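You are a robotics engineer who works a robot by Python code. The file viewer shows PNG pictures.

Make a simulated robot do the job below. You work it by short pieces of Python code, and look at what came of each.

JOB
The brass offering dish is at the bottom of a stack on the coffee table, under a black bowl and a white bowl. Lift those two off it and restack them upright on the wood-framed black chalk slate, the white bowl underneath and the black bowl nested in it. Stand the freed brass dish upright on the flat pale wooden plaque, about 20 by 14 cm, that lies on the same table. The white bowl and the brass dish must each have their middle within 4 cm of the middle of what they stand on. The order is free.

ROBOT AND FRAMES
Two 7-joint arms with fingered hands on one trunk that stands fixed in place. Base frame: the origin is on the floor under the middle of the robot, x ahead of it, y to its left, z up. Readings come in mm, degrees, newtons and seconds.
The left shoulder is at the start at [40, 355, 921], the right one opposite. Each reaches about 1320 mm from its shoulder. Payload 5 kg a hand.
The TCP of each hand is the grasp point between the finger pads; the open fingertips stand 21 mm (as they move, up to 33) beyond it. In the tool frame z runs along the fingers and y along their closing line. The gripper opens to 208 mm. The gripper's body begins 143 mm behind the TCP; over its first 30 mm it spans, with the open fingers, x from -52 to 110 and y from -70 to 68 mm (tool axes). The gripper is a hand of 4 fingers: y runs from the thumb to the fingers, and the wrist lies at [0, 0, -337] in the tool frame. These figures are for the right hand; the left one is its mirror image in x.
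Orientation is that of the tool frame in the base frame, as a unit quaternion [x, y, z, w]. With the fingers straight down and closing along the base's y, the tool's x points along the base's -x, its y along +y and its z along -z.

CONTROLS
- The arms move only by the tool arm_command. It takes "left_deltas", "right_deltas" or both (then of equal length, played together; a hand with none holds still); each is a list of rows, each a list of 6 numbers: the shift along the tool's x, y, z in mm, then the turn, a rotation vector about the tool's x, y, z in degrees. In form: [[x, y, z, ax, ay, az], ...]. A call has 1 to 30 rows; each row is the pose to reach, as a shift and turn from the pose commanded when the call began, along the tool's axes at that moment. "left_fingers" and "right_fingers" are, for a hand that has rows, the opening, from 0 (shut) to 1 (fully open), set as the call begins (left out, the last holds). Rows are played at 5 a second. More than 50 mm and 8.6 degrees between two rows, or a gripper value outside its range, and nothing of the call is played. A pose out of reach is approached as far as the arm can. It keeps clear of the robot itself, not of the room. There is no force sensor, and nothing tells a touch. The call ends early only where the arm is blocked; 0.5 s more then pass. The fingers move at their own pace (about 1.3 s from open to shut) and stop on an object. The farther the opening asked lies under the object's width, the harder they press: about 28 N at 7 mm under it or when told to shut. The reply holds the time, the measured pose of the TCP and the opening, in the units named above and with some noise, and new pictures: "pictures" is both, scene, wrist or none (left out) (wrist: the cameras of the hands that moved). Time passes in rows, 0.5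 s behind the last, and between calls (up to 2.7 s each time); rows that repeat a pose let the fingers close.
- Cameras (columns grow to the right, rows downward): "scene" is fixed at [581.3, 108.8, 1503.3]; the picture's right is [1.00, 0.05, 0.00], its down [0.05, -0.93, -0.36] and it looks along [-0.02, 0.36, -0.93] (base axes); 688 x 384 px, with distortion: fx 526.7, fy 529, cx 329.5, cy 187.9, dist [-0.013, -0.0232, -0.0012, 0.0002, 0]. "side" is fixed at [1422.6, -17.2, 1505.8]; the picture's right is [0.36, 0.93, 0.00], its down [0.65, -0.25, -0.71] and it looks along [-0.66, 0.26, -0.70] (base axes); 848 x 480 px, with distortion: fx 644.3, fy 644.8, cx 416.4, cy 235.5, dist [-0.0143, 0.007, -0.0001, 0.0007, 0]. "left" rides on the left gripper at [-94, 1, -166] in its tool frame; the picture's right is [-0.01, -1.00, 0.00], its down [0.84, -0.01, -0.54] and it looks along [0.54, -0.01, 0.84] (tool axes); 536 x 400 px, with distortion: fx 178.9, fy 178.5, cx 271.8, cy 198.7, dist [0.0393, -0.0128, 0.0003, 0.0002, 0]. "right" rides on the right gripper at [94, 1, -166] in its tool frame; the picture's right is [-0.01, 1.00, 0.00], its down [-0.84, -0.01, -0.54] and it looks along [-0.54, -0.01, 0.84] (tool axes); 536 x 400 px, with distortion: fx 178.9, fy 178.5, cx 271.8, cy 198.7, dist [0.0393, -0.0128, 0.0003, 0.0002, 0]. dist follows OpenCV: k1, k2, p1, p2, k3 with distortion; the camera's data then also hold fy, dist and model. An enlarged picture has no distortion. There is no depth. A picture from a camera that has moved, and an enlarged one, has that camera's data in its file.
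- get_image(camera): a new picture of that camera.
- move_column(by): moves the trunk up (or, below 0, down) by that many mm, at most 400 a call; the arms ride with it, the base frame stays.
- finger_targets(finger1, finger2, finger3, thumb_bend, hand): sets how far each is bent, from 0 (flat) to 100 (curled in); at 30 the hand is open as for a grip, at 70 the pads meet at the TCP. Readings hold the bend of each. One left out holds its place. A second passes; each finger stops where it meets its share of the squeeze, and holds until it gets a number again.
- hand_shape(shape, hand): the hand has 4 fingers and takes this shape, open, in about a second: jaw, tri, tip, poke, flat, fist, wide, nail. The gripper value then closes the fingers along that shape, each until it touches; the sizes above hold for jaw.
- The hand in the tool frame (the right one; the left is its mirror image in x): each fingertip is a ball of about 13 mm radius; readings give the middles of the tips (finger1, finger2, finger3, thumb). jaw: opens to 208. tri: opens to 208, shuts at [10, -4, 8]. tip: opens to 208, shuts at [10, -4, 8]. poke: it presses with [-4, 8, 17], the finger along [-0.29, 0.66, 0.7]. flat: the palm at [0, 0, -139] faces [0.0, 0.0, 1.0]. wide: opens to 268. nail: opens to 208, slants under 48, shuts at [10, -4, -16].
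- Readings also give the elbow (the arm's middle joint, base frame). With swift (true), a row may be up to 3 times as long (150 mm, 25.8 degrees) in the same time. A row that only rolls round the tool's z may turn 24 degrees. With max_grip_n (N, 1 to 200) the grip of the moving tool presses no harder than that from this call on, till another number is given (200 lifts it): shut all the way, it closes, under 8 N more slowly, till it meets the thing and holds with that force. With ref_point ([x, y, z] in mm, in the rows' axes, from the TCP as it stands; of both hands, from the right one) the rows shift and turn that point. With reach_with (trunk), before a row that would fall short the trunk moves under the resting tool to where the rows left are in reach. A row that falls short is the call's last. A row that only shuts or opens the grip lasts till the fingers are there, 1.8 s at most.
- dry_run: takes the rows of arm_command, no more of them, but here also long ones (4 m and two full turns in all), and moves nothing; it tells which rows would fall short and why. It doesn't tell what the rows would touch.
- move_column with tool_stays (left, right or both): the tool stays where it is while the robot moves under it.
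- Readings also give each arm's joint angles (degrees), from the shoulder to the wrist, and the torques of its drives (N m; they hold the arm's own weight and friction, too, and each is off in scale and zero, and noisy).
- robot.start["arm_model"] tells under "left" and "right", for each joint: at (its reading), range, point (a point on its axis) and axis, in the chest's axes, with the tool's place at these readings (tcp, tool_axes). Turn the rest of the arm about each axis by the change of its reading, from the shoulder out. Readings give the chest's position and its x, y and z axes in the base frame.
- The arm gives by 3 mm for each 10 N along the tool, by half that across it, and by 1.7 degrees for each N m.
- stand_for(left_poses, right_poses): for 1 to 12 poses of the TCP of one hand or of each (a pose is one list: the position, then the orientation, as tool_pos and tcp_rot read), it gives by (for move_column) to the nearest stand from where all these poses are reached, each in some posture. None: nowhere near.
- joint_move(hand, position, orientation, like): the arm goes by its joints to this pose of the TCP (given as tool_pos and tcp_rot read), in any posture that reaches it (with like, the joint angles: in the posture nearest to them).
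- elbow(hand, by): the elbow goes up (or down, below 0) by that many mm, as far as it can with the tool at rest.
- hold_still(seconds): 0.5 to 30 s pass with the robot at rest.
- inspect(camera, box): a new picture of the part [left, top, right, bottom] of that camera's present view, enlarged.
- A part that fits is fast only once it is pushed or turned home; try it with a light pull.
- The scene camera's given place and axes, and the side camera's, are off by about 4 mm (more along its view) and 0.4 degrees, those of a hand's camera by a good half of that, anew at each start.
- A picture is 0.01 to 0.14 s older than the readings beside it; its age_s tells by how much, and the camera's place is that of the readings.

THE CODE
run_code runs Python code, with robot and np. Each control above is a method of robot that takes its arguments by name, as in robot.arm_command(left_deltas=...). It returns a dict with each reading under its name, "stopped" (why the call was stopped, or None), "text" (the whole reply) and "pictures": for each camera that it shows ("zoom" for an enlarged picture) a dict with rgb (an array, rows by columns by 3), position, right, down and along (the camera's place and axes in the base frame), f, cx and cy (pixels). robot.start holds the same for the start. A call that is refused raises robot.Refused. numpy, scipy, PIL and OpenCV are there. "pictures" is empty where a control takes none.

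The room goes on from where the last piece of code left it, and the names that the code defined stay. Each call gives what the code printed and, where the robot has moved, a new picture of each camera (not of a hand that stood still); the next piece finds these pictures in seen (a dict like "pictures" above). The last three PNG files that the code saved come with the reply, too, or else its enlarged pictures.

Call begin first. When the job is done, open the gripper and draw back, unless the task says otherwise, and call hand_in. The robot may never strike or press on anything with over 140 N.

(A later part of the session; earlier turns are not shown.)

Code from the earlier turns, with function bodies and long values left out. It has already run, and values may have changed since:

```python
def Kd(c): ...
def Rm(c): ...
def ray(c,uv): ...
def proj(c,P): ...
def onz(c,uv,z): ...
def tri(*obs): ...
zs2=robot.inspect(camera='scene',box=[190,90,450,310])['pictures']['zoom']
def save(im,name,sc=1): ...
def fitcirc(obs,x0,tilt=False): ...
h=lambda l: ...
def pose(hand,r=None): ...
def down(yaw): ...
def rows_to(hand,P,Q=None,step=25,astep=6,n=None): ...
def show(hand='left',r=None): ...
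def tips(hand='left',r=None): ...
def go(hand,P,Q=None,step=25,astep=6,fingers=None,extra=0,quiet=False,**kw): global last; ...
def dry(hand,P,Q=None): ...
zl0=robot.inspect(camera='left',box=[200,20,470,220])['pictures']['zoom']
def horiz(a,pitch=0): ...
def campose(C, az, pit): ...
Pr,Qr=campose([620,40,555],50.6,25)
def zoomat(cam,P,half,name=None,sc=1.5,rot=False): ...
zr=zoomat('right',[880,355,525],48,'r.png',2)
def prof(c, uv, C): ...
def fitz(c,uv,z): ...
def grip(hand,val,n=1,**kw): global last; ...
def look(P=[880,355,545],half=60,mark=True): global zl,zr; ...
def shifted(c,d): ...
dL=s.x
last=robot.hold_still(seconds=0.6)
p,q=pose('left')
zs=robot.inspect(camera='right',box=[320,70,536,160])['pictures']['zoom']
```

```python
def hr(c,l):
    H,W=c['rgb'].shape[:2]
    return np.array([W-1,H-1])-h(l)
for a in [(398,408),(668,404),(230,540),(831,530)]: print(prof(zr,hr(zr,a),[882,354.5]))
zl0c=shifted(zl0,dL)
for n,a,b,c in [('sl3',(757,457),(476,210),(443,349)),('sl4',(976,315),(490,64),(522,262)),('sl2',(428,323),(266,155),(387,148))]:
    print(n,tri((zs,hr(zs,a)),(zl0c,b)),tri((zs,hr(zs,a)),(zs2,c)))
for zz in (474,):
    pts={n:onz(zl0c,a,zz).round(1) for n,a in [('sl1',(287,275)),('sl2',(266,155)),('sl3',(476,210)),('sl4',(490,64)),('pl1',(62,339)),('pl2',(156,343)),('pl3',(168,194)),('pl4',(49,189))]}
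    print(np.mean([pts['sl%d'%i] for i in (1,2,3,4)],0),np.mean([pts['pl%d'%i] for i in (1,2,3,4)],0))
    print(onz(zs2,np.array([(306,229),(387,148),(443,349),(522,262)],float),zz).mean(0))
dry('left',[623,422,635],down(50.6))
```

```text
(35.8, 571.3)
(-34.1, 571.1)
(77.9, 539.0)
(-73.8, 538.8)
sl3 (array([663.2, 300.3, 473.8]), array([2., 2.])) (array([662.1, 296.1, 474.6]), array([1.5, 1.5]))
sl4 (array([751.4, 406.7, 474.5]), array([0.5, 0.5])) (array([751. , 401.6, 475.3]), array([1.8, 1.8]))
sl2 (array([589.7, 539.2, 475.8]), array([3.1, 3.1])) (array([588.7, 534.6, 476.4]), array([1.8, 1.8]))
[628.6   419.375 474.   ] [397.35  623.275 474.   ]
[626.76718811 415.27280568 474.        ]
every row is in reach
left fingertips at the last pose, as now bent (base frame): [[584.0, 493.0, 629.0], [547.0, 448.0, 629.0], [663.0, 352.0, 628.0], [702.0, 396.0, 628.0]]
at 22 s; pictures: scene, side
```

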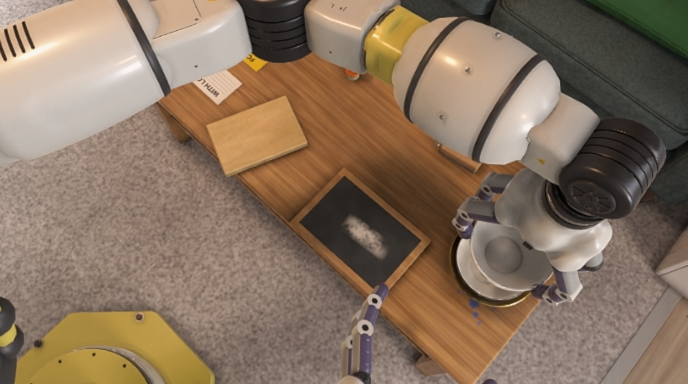

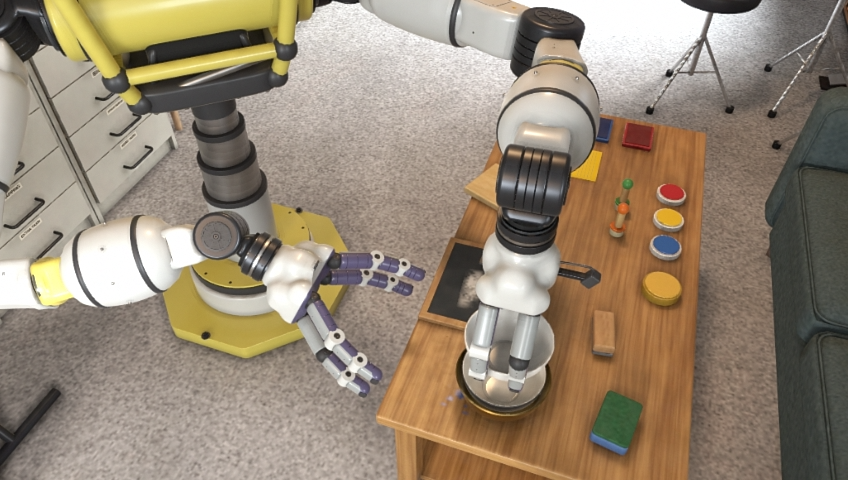

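```python
print(tips('right'))
u=np.array([np.cos(np.radians(50.6)),np.sin(np.radians(50.6)),0])
go('right',Pr-45*u,Qr,step=15)
go('left',[627,418,635],down(50.6),step=15,extra=1)
go('left',[627,418,552],down(50.6),step=12,extra=1)
zr=zoomat('right',[627,418,490],75,'r.png',2,rot=True)
```

```text
[[646.9 257.3 540.1]
 [662.9 276.4 592.7]
 [842.4 129.7 591.7]
 [826.4 109.3 539.4]]
right t 22.6 pos [714.6 150.8 571.2] z-axis [ 0.574  0.703 -0.419] yaw 50.7 open 208.0 stopped None
  joints [58.3, 25.8, -76.6, 114.7, -162.3, 46.1, 136.0] torq [51.37, -1.37, 29.28, 9.41, -1.31, -3.25, 0.26] elbow [428.1, -542.4, 652.3]
left t 26.9 pos [626.5 419.4 634.2] z-axis [-0.003  0.001 -1.   ] yaw 50.3 open 126.3 stopped None
  joints [88.8, 59.7, -77.4, 114.6, -89.3, 98.4, 15.1] torq [50.55, 2.33, 27.03, 0.87, -0.51, -0.6, -0.02] elbow [327.5, 777.6, 904.1]
left t 28.8 pos [628.9 417.5 554.7] z-axis [ 0.002  0.005 -1.   ] yaw 50.8 open 126.3 stopped None
  joints [82.8, 59.8, -79.7, 114.8, -95.4, 92.8, 15.2] torq [50.54, 5.21, 27.3, 3.19, -0.45, -0.65, 0.07] elbow [323.9, 777.6, 873.8]
at 29 s; pictures: scene, right, left, side, r.png
```

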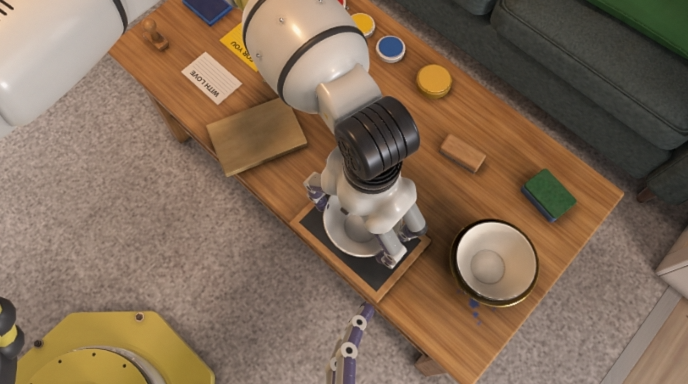

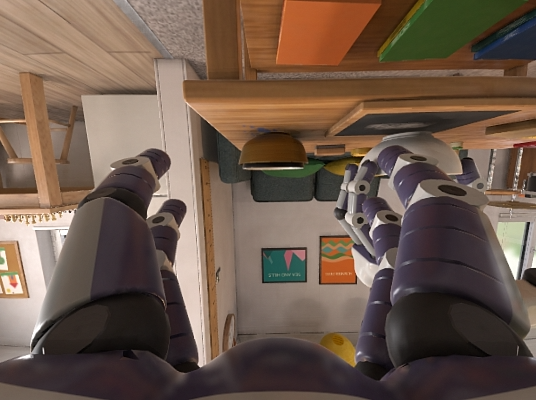

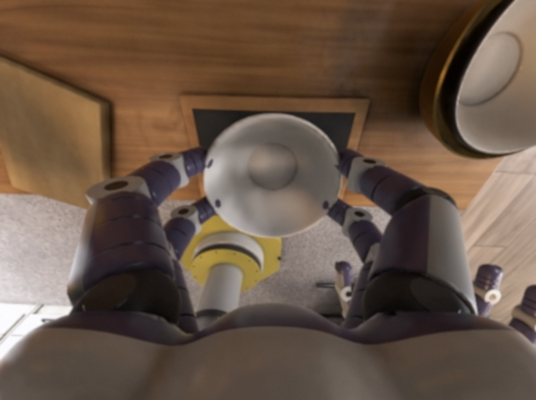

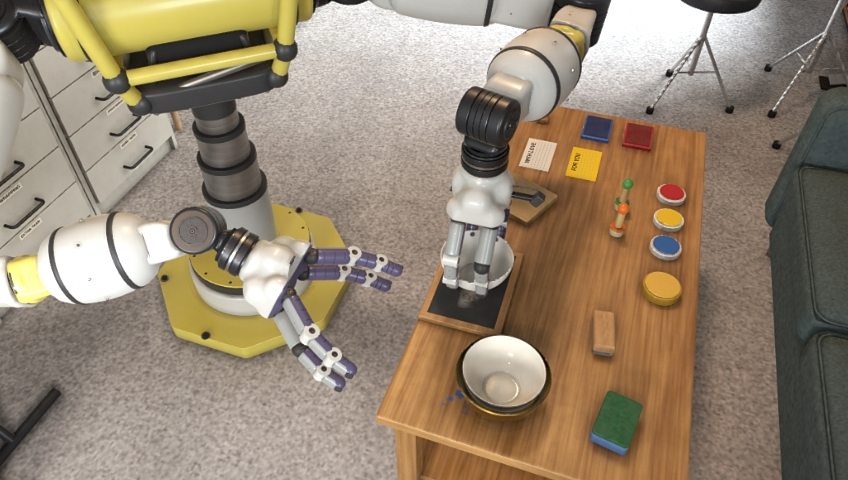

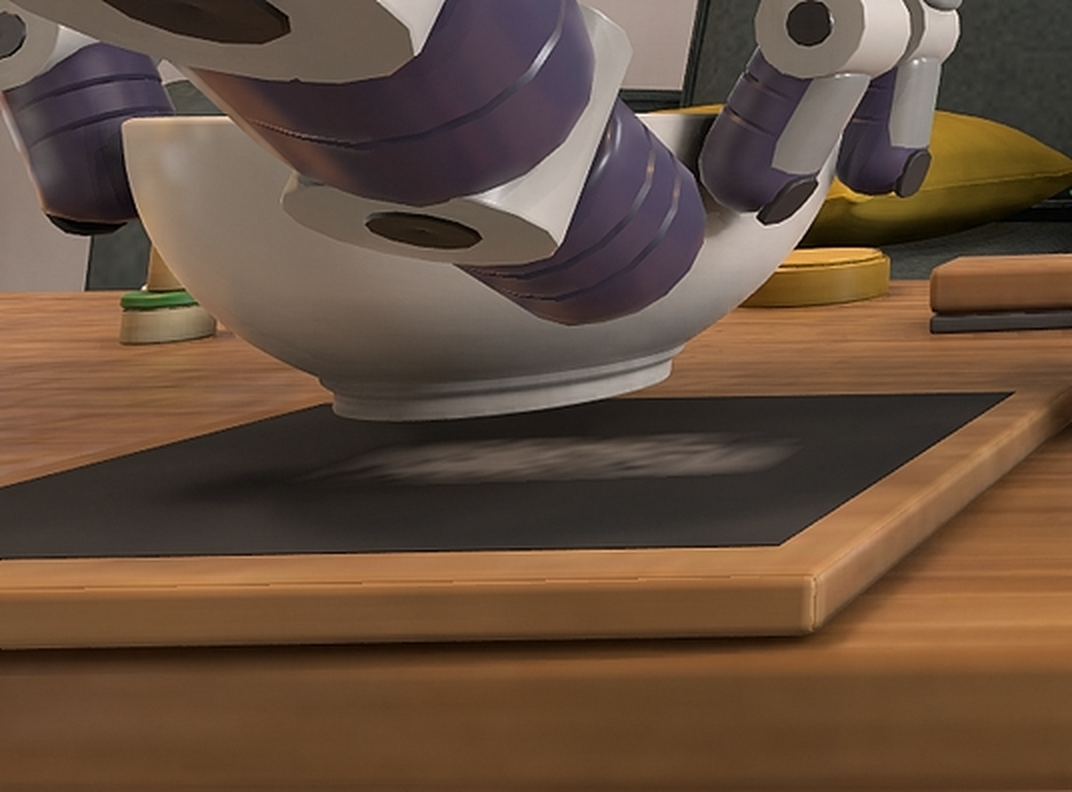

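```python
def rel(hand,d,step=4,extra=1,**kw):
    p,q=pose(hand)
    return go(hand,p+np.array(d,float),None,step=step,extra=extra,**kw)
rel('left',[-1,0,-13])
zr=zoomat('right',[627,418,490],75,'r1.png',2,rot=True)
rel('left',[0,0,-5],step=2)
zr=zoomat('right',[627,418,490],75,'r2.png',2,rot=True)
print(last['left_fingertips'])
```

```text
left t 29.9 pos [627.1 418.  540.8] z-axis [ 0.002  0.005 -1.   ] yaw 50.8 open 126.3 stopped None
  joints [81.8, 59.7, -80.1, 114.7, -96.4, 91.9, 15.1] torq [51.55, 6.33, 27.2, 3.41, -0.53, -0.6, 0.07] elbow [320.5, 777.9, 868.7]
left t 30.9 pos [627.  417.2 538. ] z-axis [ 0.004  0.006 -1.   ] yaw 50.9 open 126.1 stopped None
  joints [81.5, 59.8, -80.1, 114.9, -96.8, 91.5, 15.3] torq [47.08, 6.03, 25.82, 3.51, -0.24, -0.58, -0.21] elbow [322.0, 776.3, 865.8]
[[-29.0, 75.4, 7.6], [29.6, 74.5, 8.1], [27.9, -76.0, 7.6], [-30.0, -78.1, 7.6]]
at 31 s; pictures: scene, left, side, r1.png, r2.png
```

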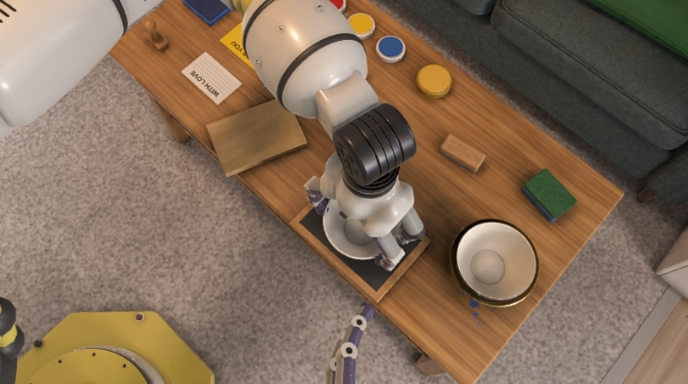

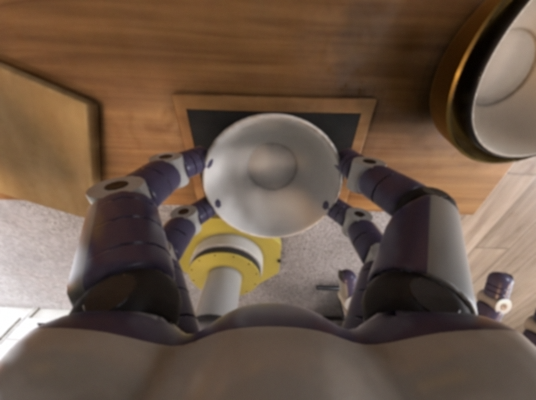

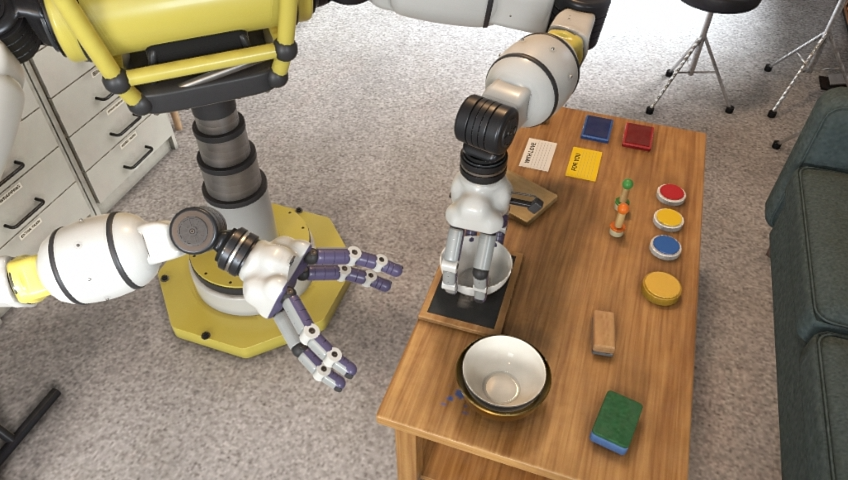

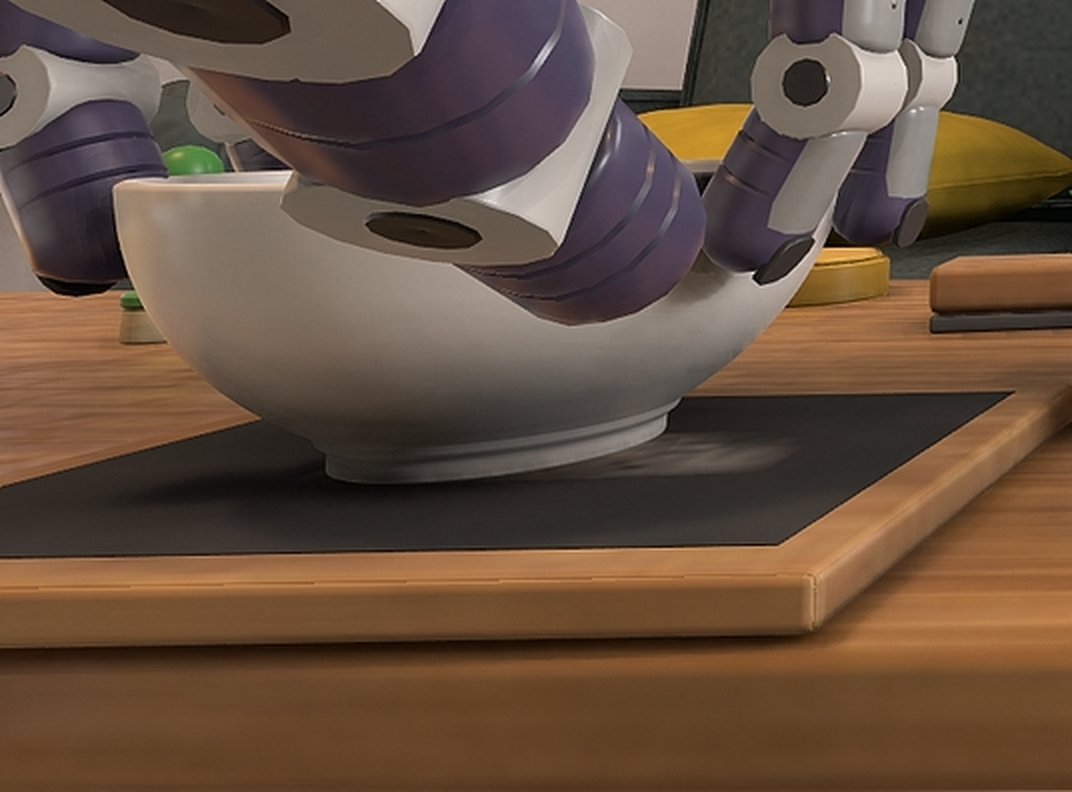

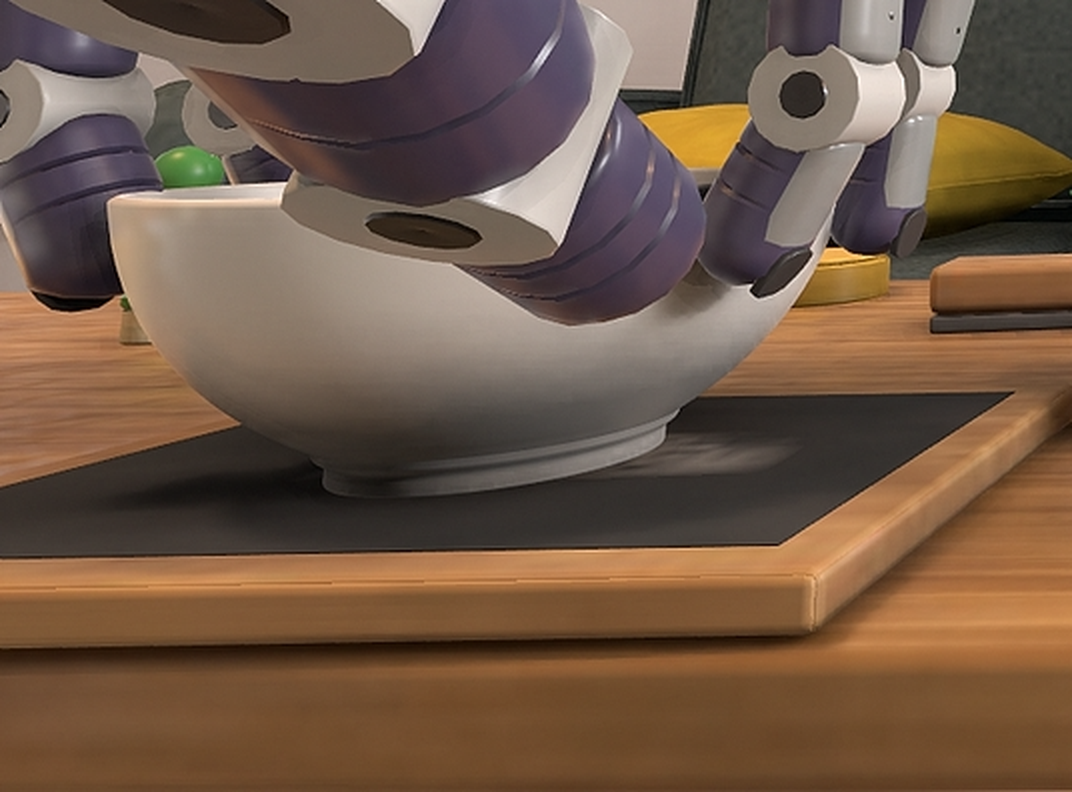

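```python
grip('left',0.8)
rel('left',[0,0,100],step=15)
zw=robot.inspect(camera='left',box=[172,70,372,220])['pictures']['zoom']
save(zw['rgb'],'w.png',2)
go('left',[881.5,354.5,635],down(50.6),step=25)
go('left',[881.5,354.5,575],down(50.6),step=15,extra=1)
go('right',Pr+15*u+[0,0,-10],Qr,step=15)
look([881,355,520],55,mark=True)
```

```text
left t 32.3 pos [627.2 417.8 536.1] z-axis [ 0.005  0.004 -1.   ] yaw 50.9 open 165.6 stopped None
  joints [81.4, 59.7, -80.2, 114.7, -96.8, 91.5, 15.2] torq [48.71, 5.47, 25.2, 4.53, -0.43, -0.42, 0.01] elbow [322.3, 775.2, 865.3]
 tips [[-28.1, 95.6, 8.7], [28.9, 96.2, 9.0], [28.3, -96.1, 9.0], [-29.6, -96.2, 8.9]] bend [38.0, 38.0, 38.0, 39.0]
left t 34.2 pos [626.9 418.9 636.9] z-axis [ 0.005  0.003 -1.   ] yaw 50.9 open 165.6 stopped None
  joints [87.6, 59.5, -76.0, 114.9, -90.0, 98.9, 15.8] torq [50.08, 1.51, 25.2, 1.35, -0.31, -0.36, 0.23] elbow [326.8, 775.5, 900.2]
left t 36.8 pos [881.4 352.  635.2] z-axis [-0.015 -0.001 -1.   ] yaw 50.4 open 165.6 stopped None
  joints [91.6, 32.5, -79.2, 69.5, -95.1, 98.5, -3.1] torq [71.05, -1.05, 24.17, 1.86, -0.03, -0.42, -0.11] elbow [488.2, 598.8, 912.2]
left t 38.2 pos [882.4 354.4 573.9] z-axis [ 0.005  0.003 -1.   ] yaw 50.2 open 165.6 stopped None
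  joints [87.9, 33.4, -80.2, 70.9, -97.4, 93.9, -2.9] torq [69.43, 0.89, 25.56, 4.25, -0.18, -0.63, -0.01] elbow [483.5, 605.3, 880.5]
right t 39.6 pos [752.  196.7 557.6] z-axis [ 0.573  0.701 -0.425] yaw 50.6 open 208.0 stopped None
  joints [60.1, 20.1, -77.5, 106.3, -161.2, 43.9, 135.1] torq [55.41, -3.18, 31.06, 9.84, -1.28, -3.22, 0.52] elbow [450.1, -497.7, 654.4]
[[827.2 437.2 565. ]
 [790.2 393.8 564.4]
 [938.4 271.2 564.9]
 [975.5 315.6 565.3]]
at 40 s; pictures: scene, right, left, side, w.png, r.png, l.png
```

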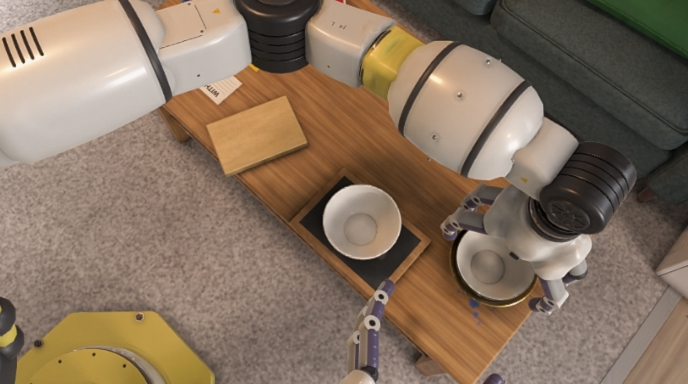

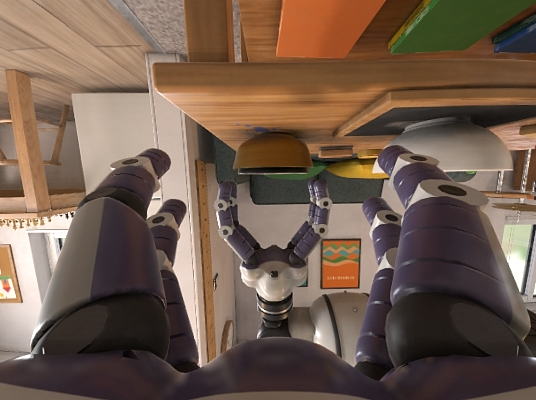

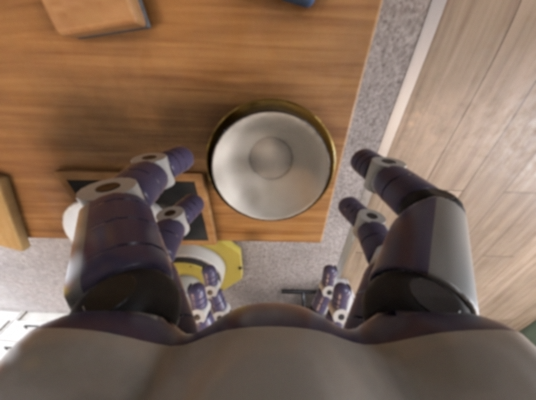

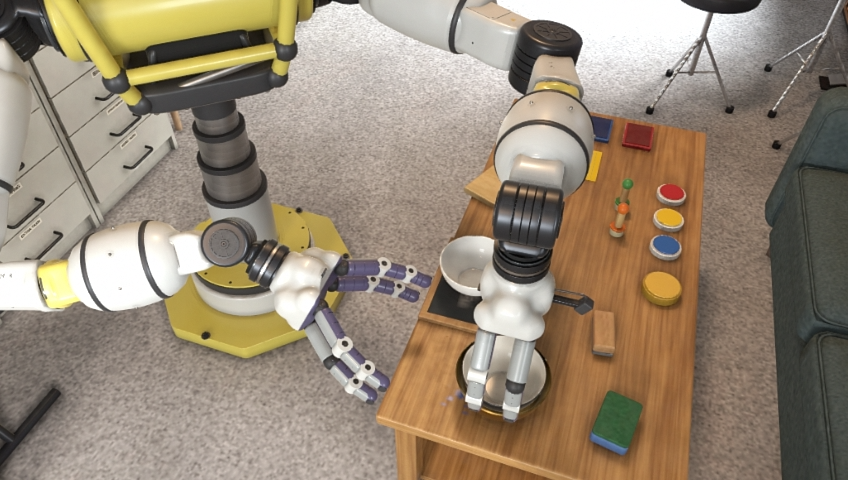

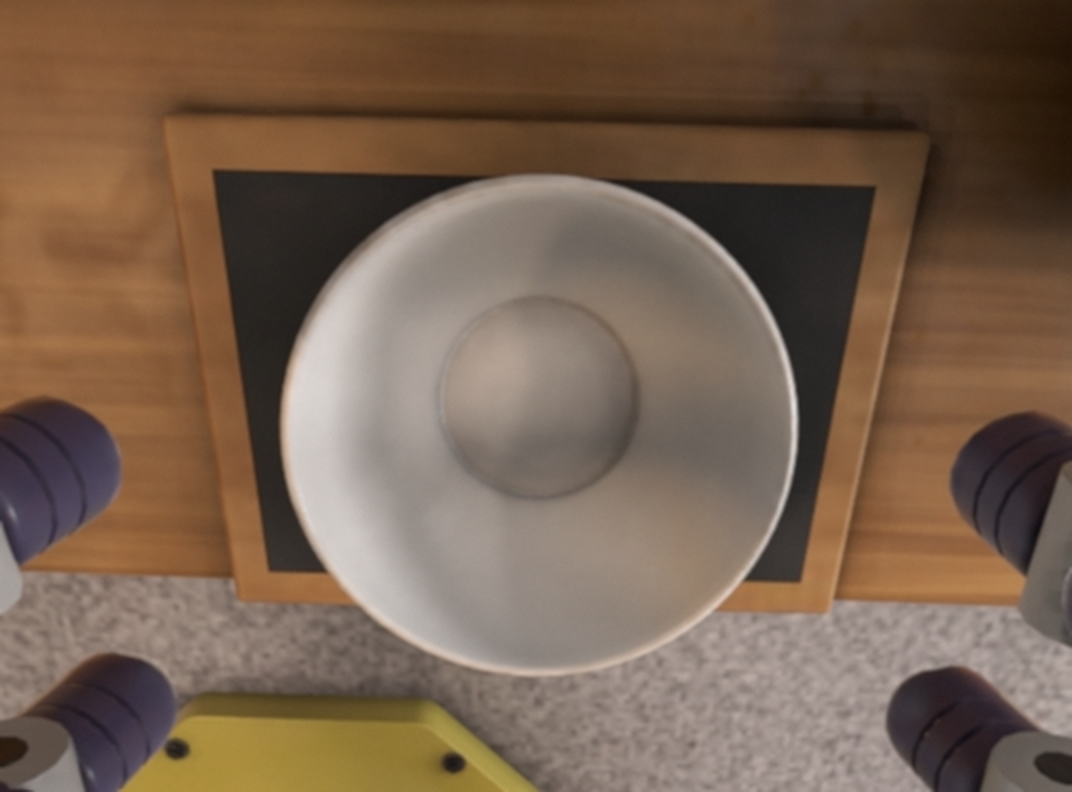

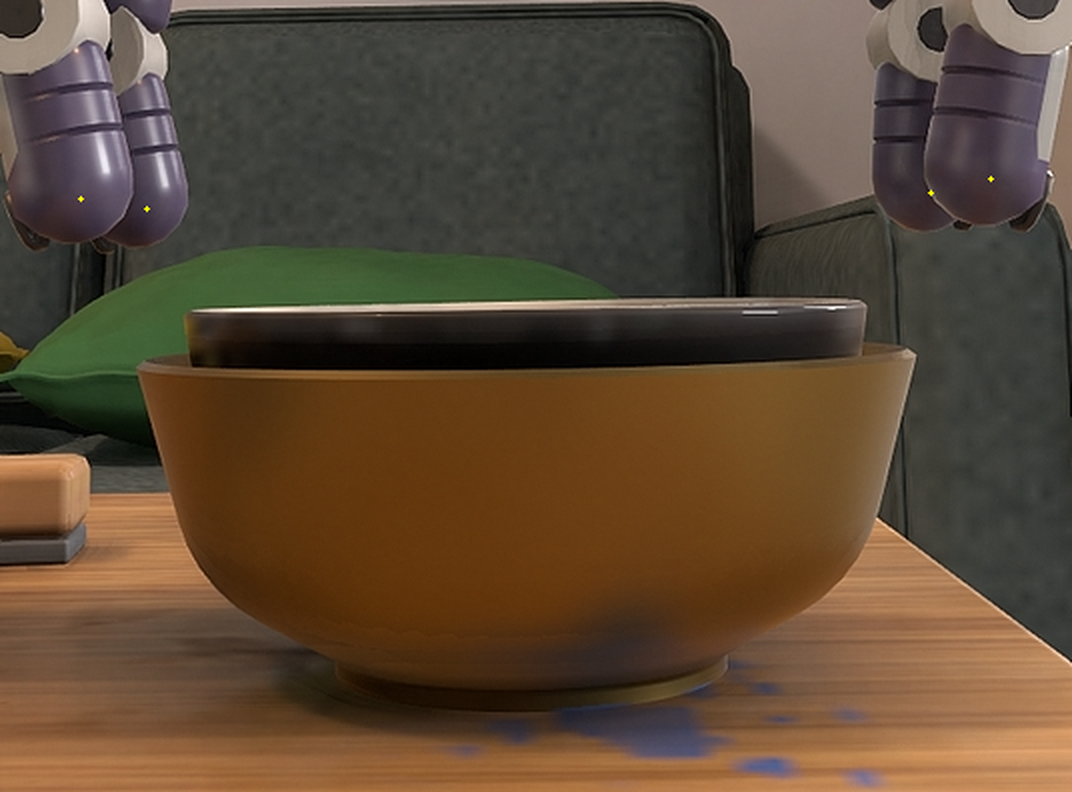

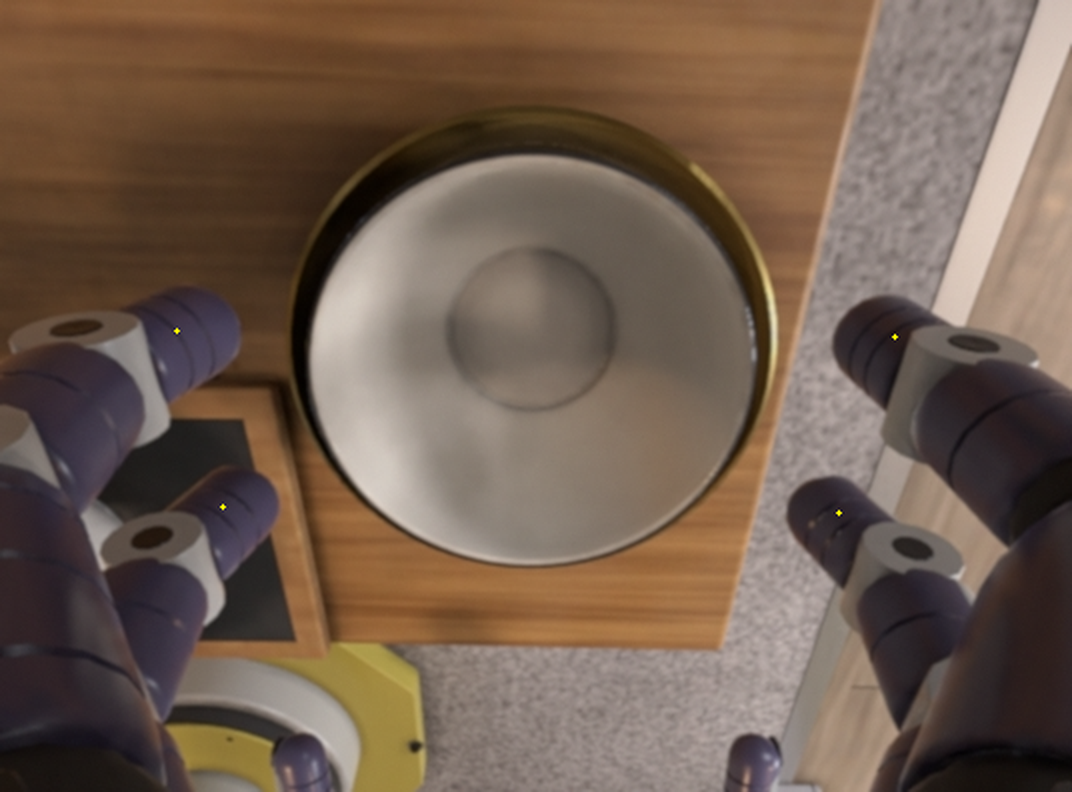

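```python
for n,a in [('ktopL',(195,308)),('ktopR',(855,298)),('kL',(185,319)),('kR',(867,309)),('btopL',(148,357)),('btopR',(907,347)),('bL',(136,368)),('bR',(917,358))]: print(n,prof(zr,hr(zr,a),[882,354.5]))
T=tips()
for i,a in enumerate([(135,248),(68,244),(985,226),(920,231)]): print(i,prof(zr,hr(zr,a),T[i]),T[i][2])
kl=h([(530,149),(760,360),(535,569),(304,355),(375,205),(690,208),(690,508),(378,507)])
print(fitz(shifted(zl,dL),kl,535))
grip('left',0.735)
go('left',[881.5,355,552],down(50.6),step=6,extra=1)
look([881,355,530],52,mark=False)
```

```text
ktopL (75.7, 540.9)
ktopR (-70.8, 540.4)
kL (77.8, 538.6)
kR (-73.2, 538.0)
btopL (85.5, 530.8)
btopR (-81.4, 529.8)
bL (88.0, 528.5)
bR (-83.4, 527.5)
0 (2.4, 555.3) 565.0
1 (2.6, 554.9) 564.4
2 (1.7, 555.1) 564.9
3 (2.8, 555.9) 565.3
(array([883.3, 354.7,  75. ]), array([-0.5,  0.4,  0.6,  0.9,  0.3, -0.3, -0.2, -1.2]))
left t 40.8 pos [882.5 354.3 574. ] z-axis [ 0.005  0.003 -1.   ] yaw 50.4 open 150.7 stopped None
  joints [88.0, 33.4, -80.2, 70.9, -97.4, 94.0, -2.9] torq [71.94, 0.24, 25.49, 5.49, -0.16, -0.74, -0.12] elbow [483.5, 605.3, 880.5]
 tips [[-28.6, 87.9, 9.0], [28.9, 88.2, 8.6], [29.0, -88.1, 9.0], [-30.3, -89.2, 8.1]] bend [41.0, 41.0, 41.0, 41.0]
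left t 42.1 pos [879.8 354.6 550.8] z-axis [ 0.004  0.002 -1.   ] yaw 50.8 open 149.3 stopped None
  joints [86.6, 33.5, -80.6, 71.1, -98.1, 92.6, -2.3] torq [70.97, 1.87, 24.3, 4.03, -0.57, -0.45, 0.09] elbow [481.1, 605.4, 872.0]
[[829.2 433.2 541.8]
 [792.6 388.7 541.6]
 [929.9 276.1 541.4]
 [969.1 320.8 543.4]]
at 42 s; pictures: scene, left, side, r.png, l.png
```

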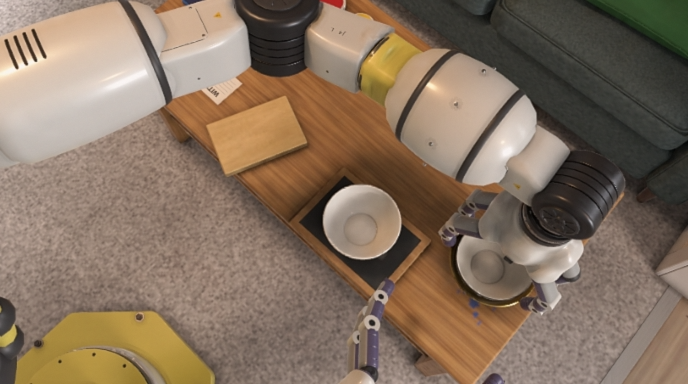

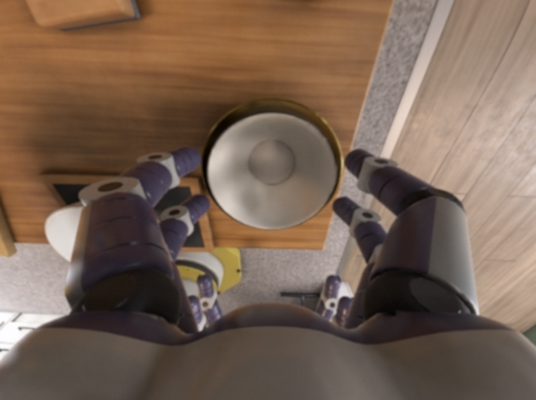

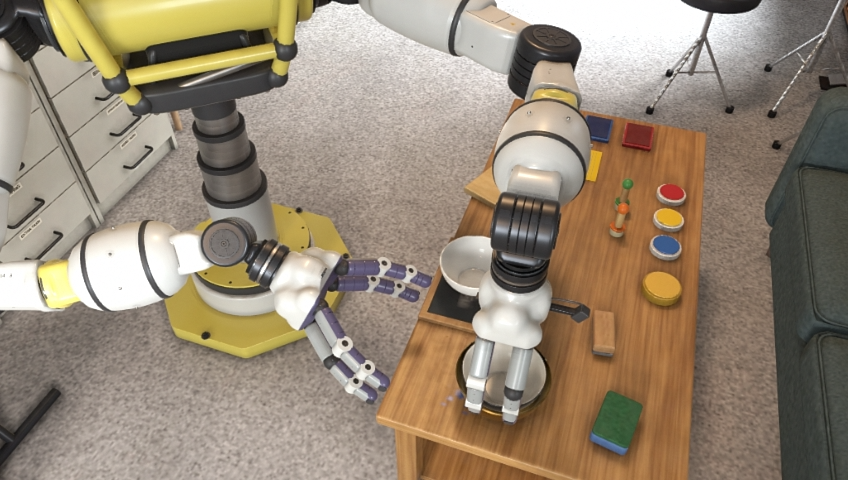

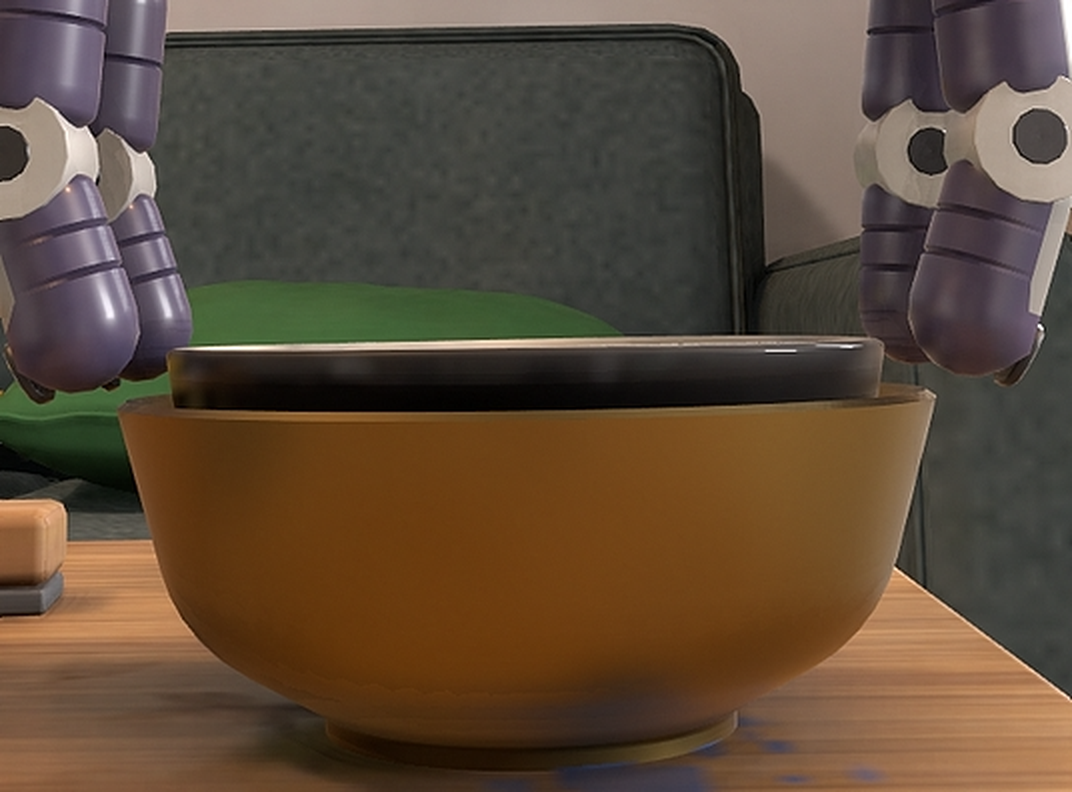

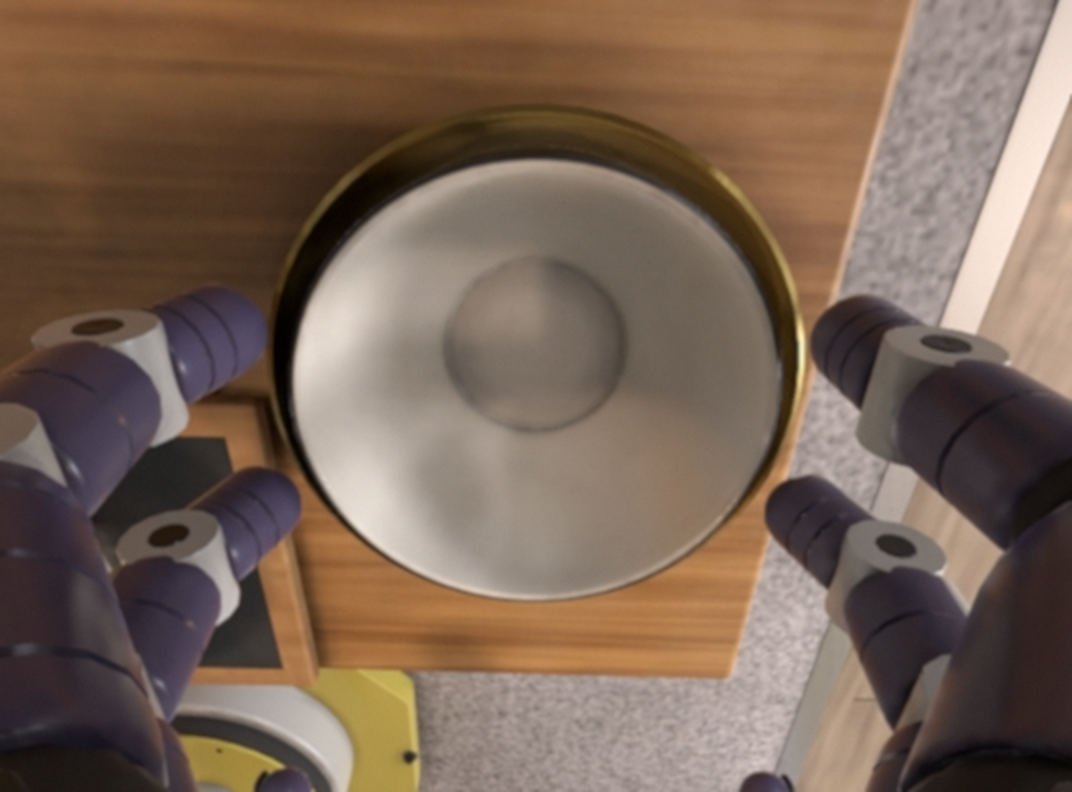

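```python
grip('left',0.685)
rel('left',[1.0,0,-4],step=1.5)
print(last['left_fingertips'])
look([881,355,530],52,mark=False)
```

```text
left t 43.4 pos [879.9 354.6 550.8] z-axis [ 0.004  0.002 -1.   ] yaw 50.8 open 140.7 stopped None
  joints [86.6, 33.5, -80.6, 71.1, -98.1, 92.6, -2.3] torq [71.86, 1.51, 25.13, 4.57, -0.32, -0.59, -0.01] elbow [481.1, 605.4, 872.0]
 tips [[-28.9, 84.1, 8.7], [28.9, 83.6, 9.0], [29.7, -85.5, 9.2], [-30.8, -84.1, 7.8]] bend [42.0, 42.0, 42.0, 44.0]
left t 44.5 pos [880.7 354.1 545.8] z-axis [ 0.004  0.002 -1.   ] yaw 50.8 open 143.1 stopped None
  joints [86.3, 33.4, -80.7, 70.9, -98.2, 92.3, -2.4] torq [72.19, 2.82, 25.51, 5.49, -0.18, -0.72, -0.05] elbow [479.8, 602.8, 869.3]
[[-28.9, 84.1, 8.7], [28.9, 83.6, 9.0], [28.8, -83.7, 8.2], [-30.8, -84.1, 7.8]]
[[833.8 429.6 537.1]
 [797.7 384.5 536.6]
 [927.4 278.9 537.6]
 [965.4 324.9 538.3]]
at 44 s; pictures: scene, left, side, r.png, l.png
```

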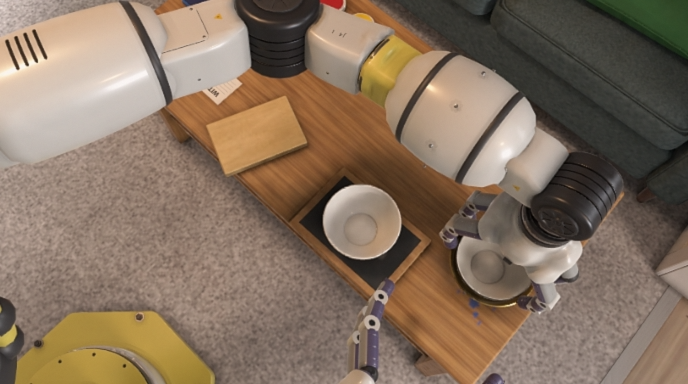

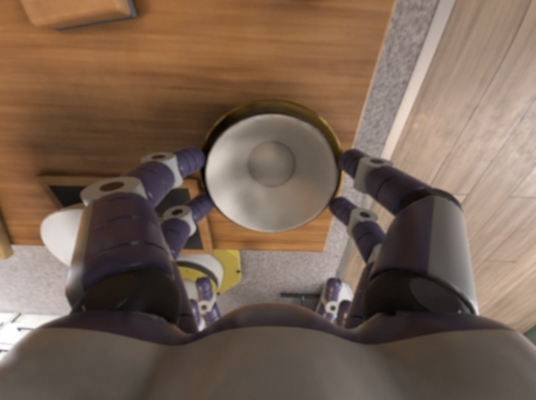

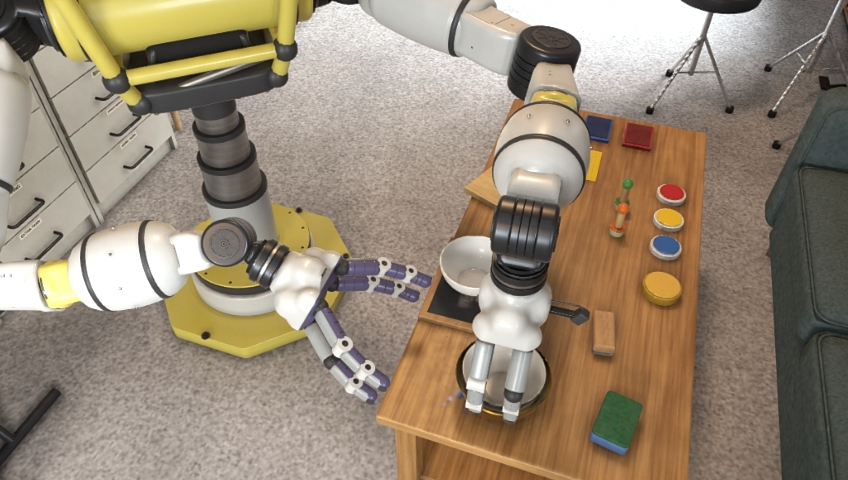

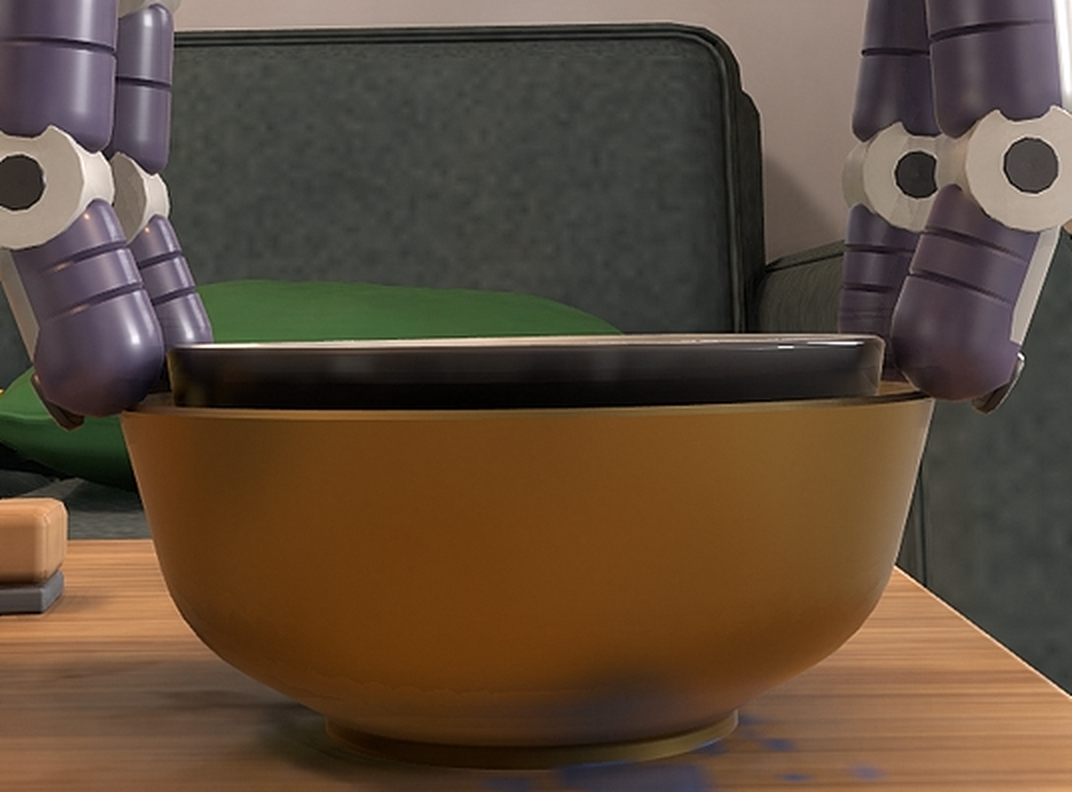

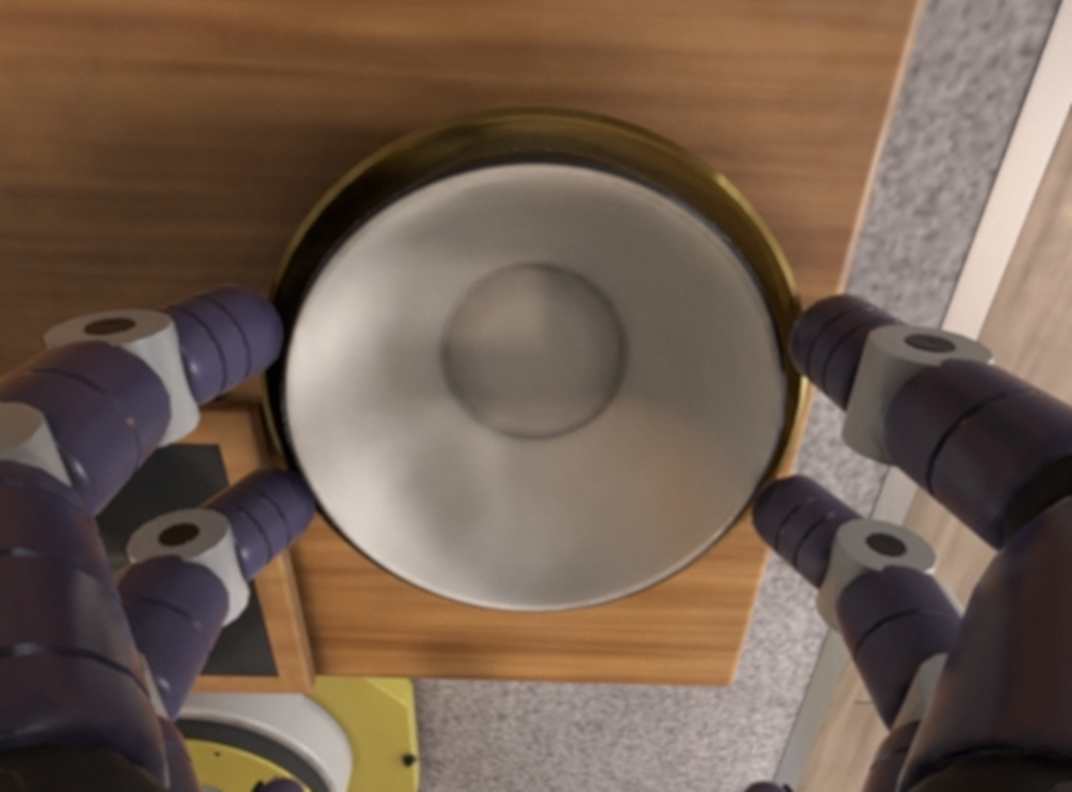

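```python
grip('left',0.0,n=1,max_grip_n=15)
last=robot.hold_still(seconds=0.6);show();print(last['left_fingertips'])
look([881,355,530],52,mark=False)
```

```text
left t 45.4 pos [880.5 354.4 546.2] z-axis [ 0.005  0.003 -1.   ] yaw 50.8 open 133.8 stopped None
  joints [86.4, 33.4, -80.7, 70.9, -98.2, 92.3, -2.4] torq [70.08, 0.98, 25.83, 5.88, -0.54, -0.96, -0.09] elbow [479.2, 605.1, 869.6]
 tips [[-29.6, 78.9, 8.9], [29.3, 78.9, 7.5], [29.0, -78.9, 8.0], [-30.7, -79.9, 9.1]] bend [44.0, 44.0, 44.0, 44.0]
left t 46.0 pos [880.5 354.3 546.2] z-axis [ 0.005  0.003 -1.   ] yaw 50.8 open 130.7 stopped None
  joints [86.3, 33.5, -80.7, 71.0, -98.2, 92.3, -2.4] torq [71.11, -0.23, 25.83, 4.07, -0.17, -0.97, -0.08] elbow [479.2, 605.1, 869.6]
[[-29.5, 78.4, 8.2], [29.5, 77.9, 8.0], [28.9, -78.3, 8.3], [-30.0, -79.7, 8.7]]
[[838.4 426.7 538. ]
 [801.5 380.7 537.8]
 [923.  282.5 537.9]
 [961.3 327.2 537.9]]
at 46 s; pictures: scene, left, side, r.png, l.png
```

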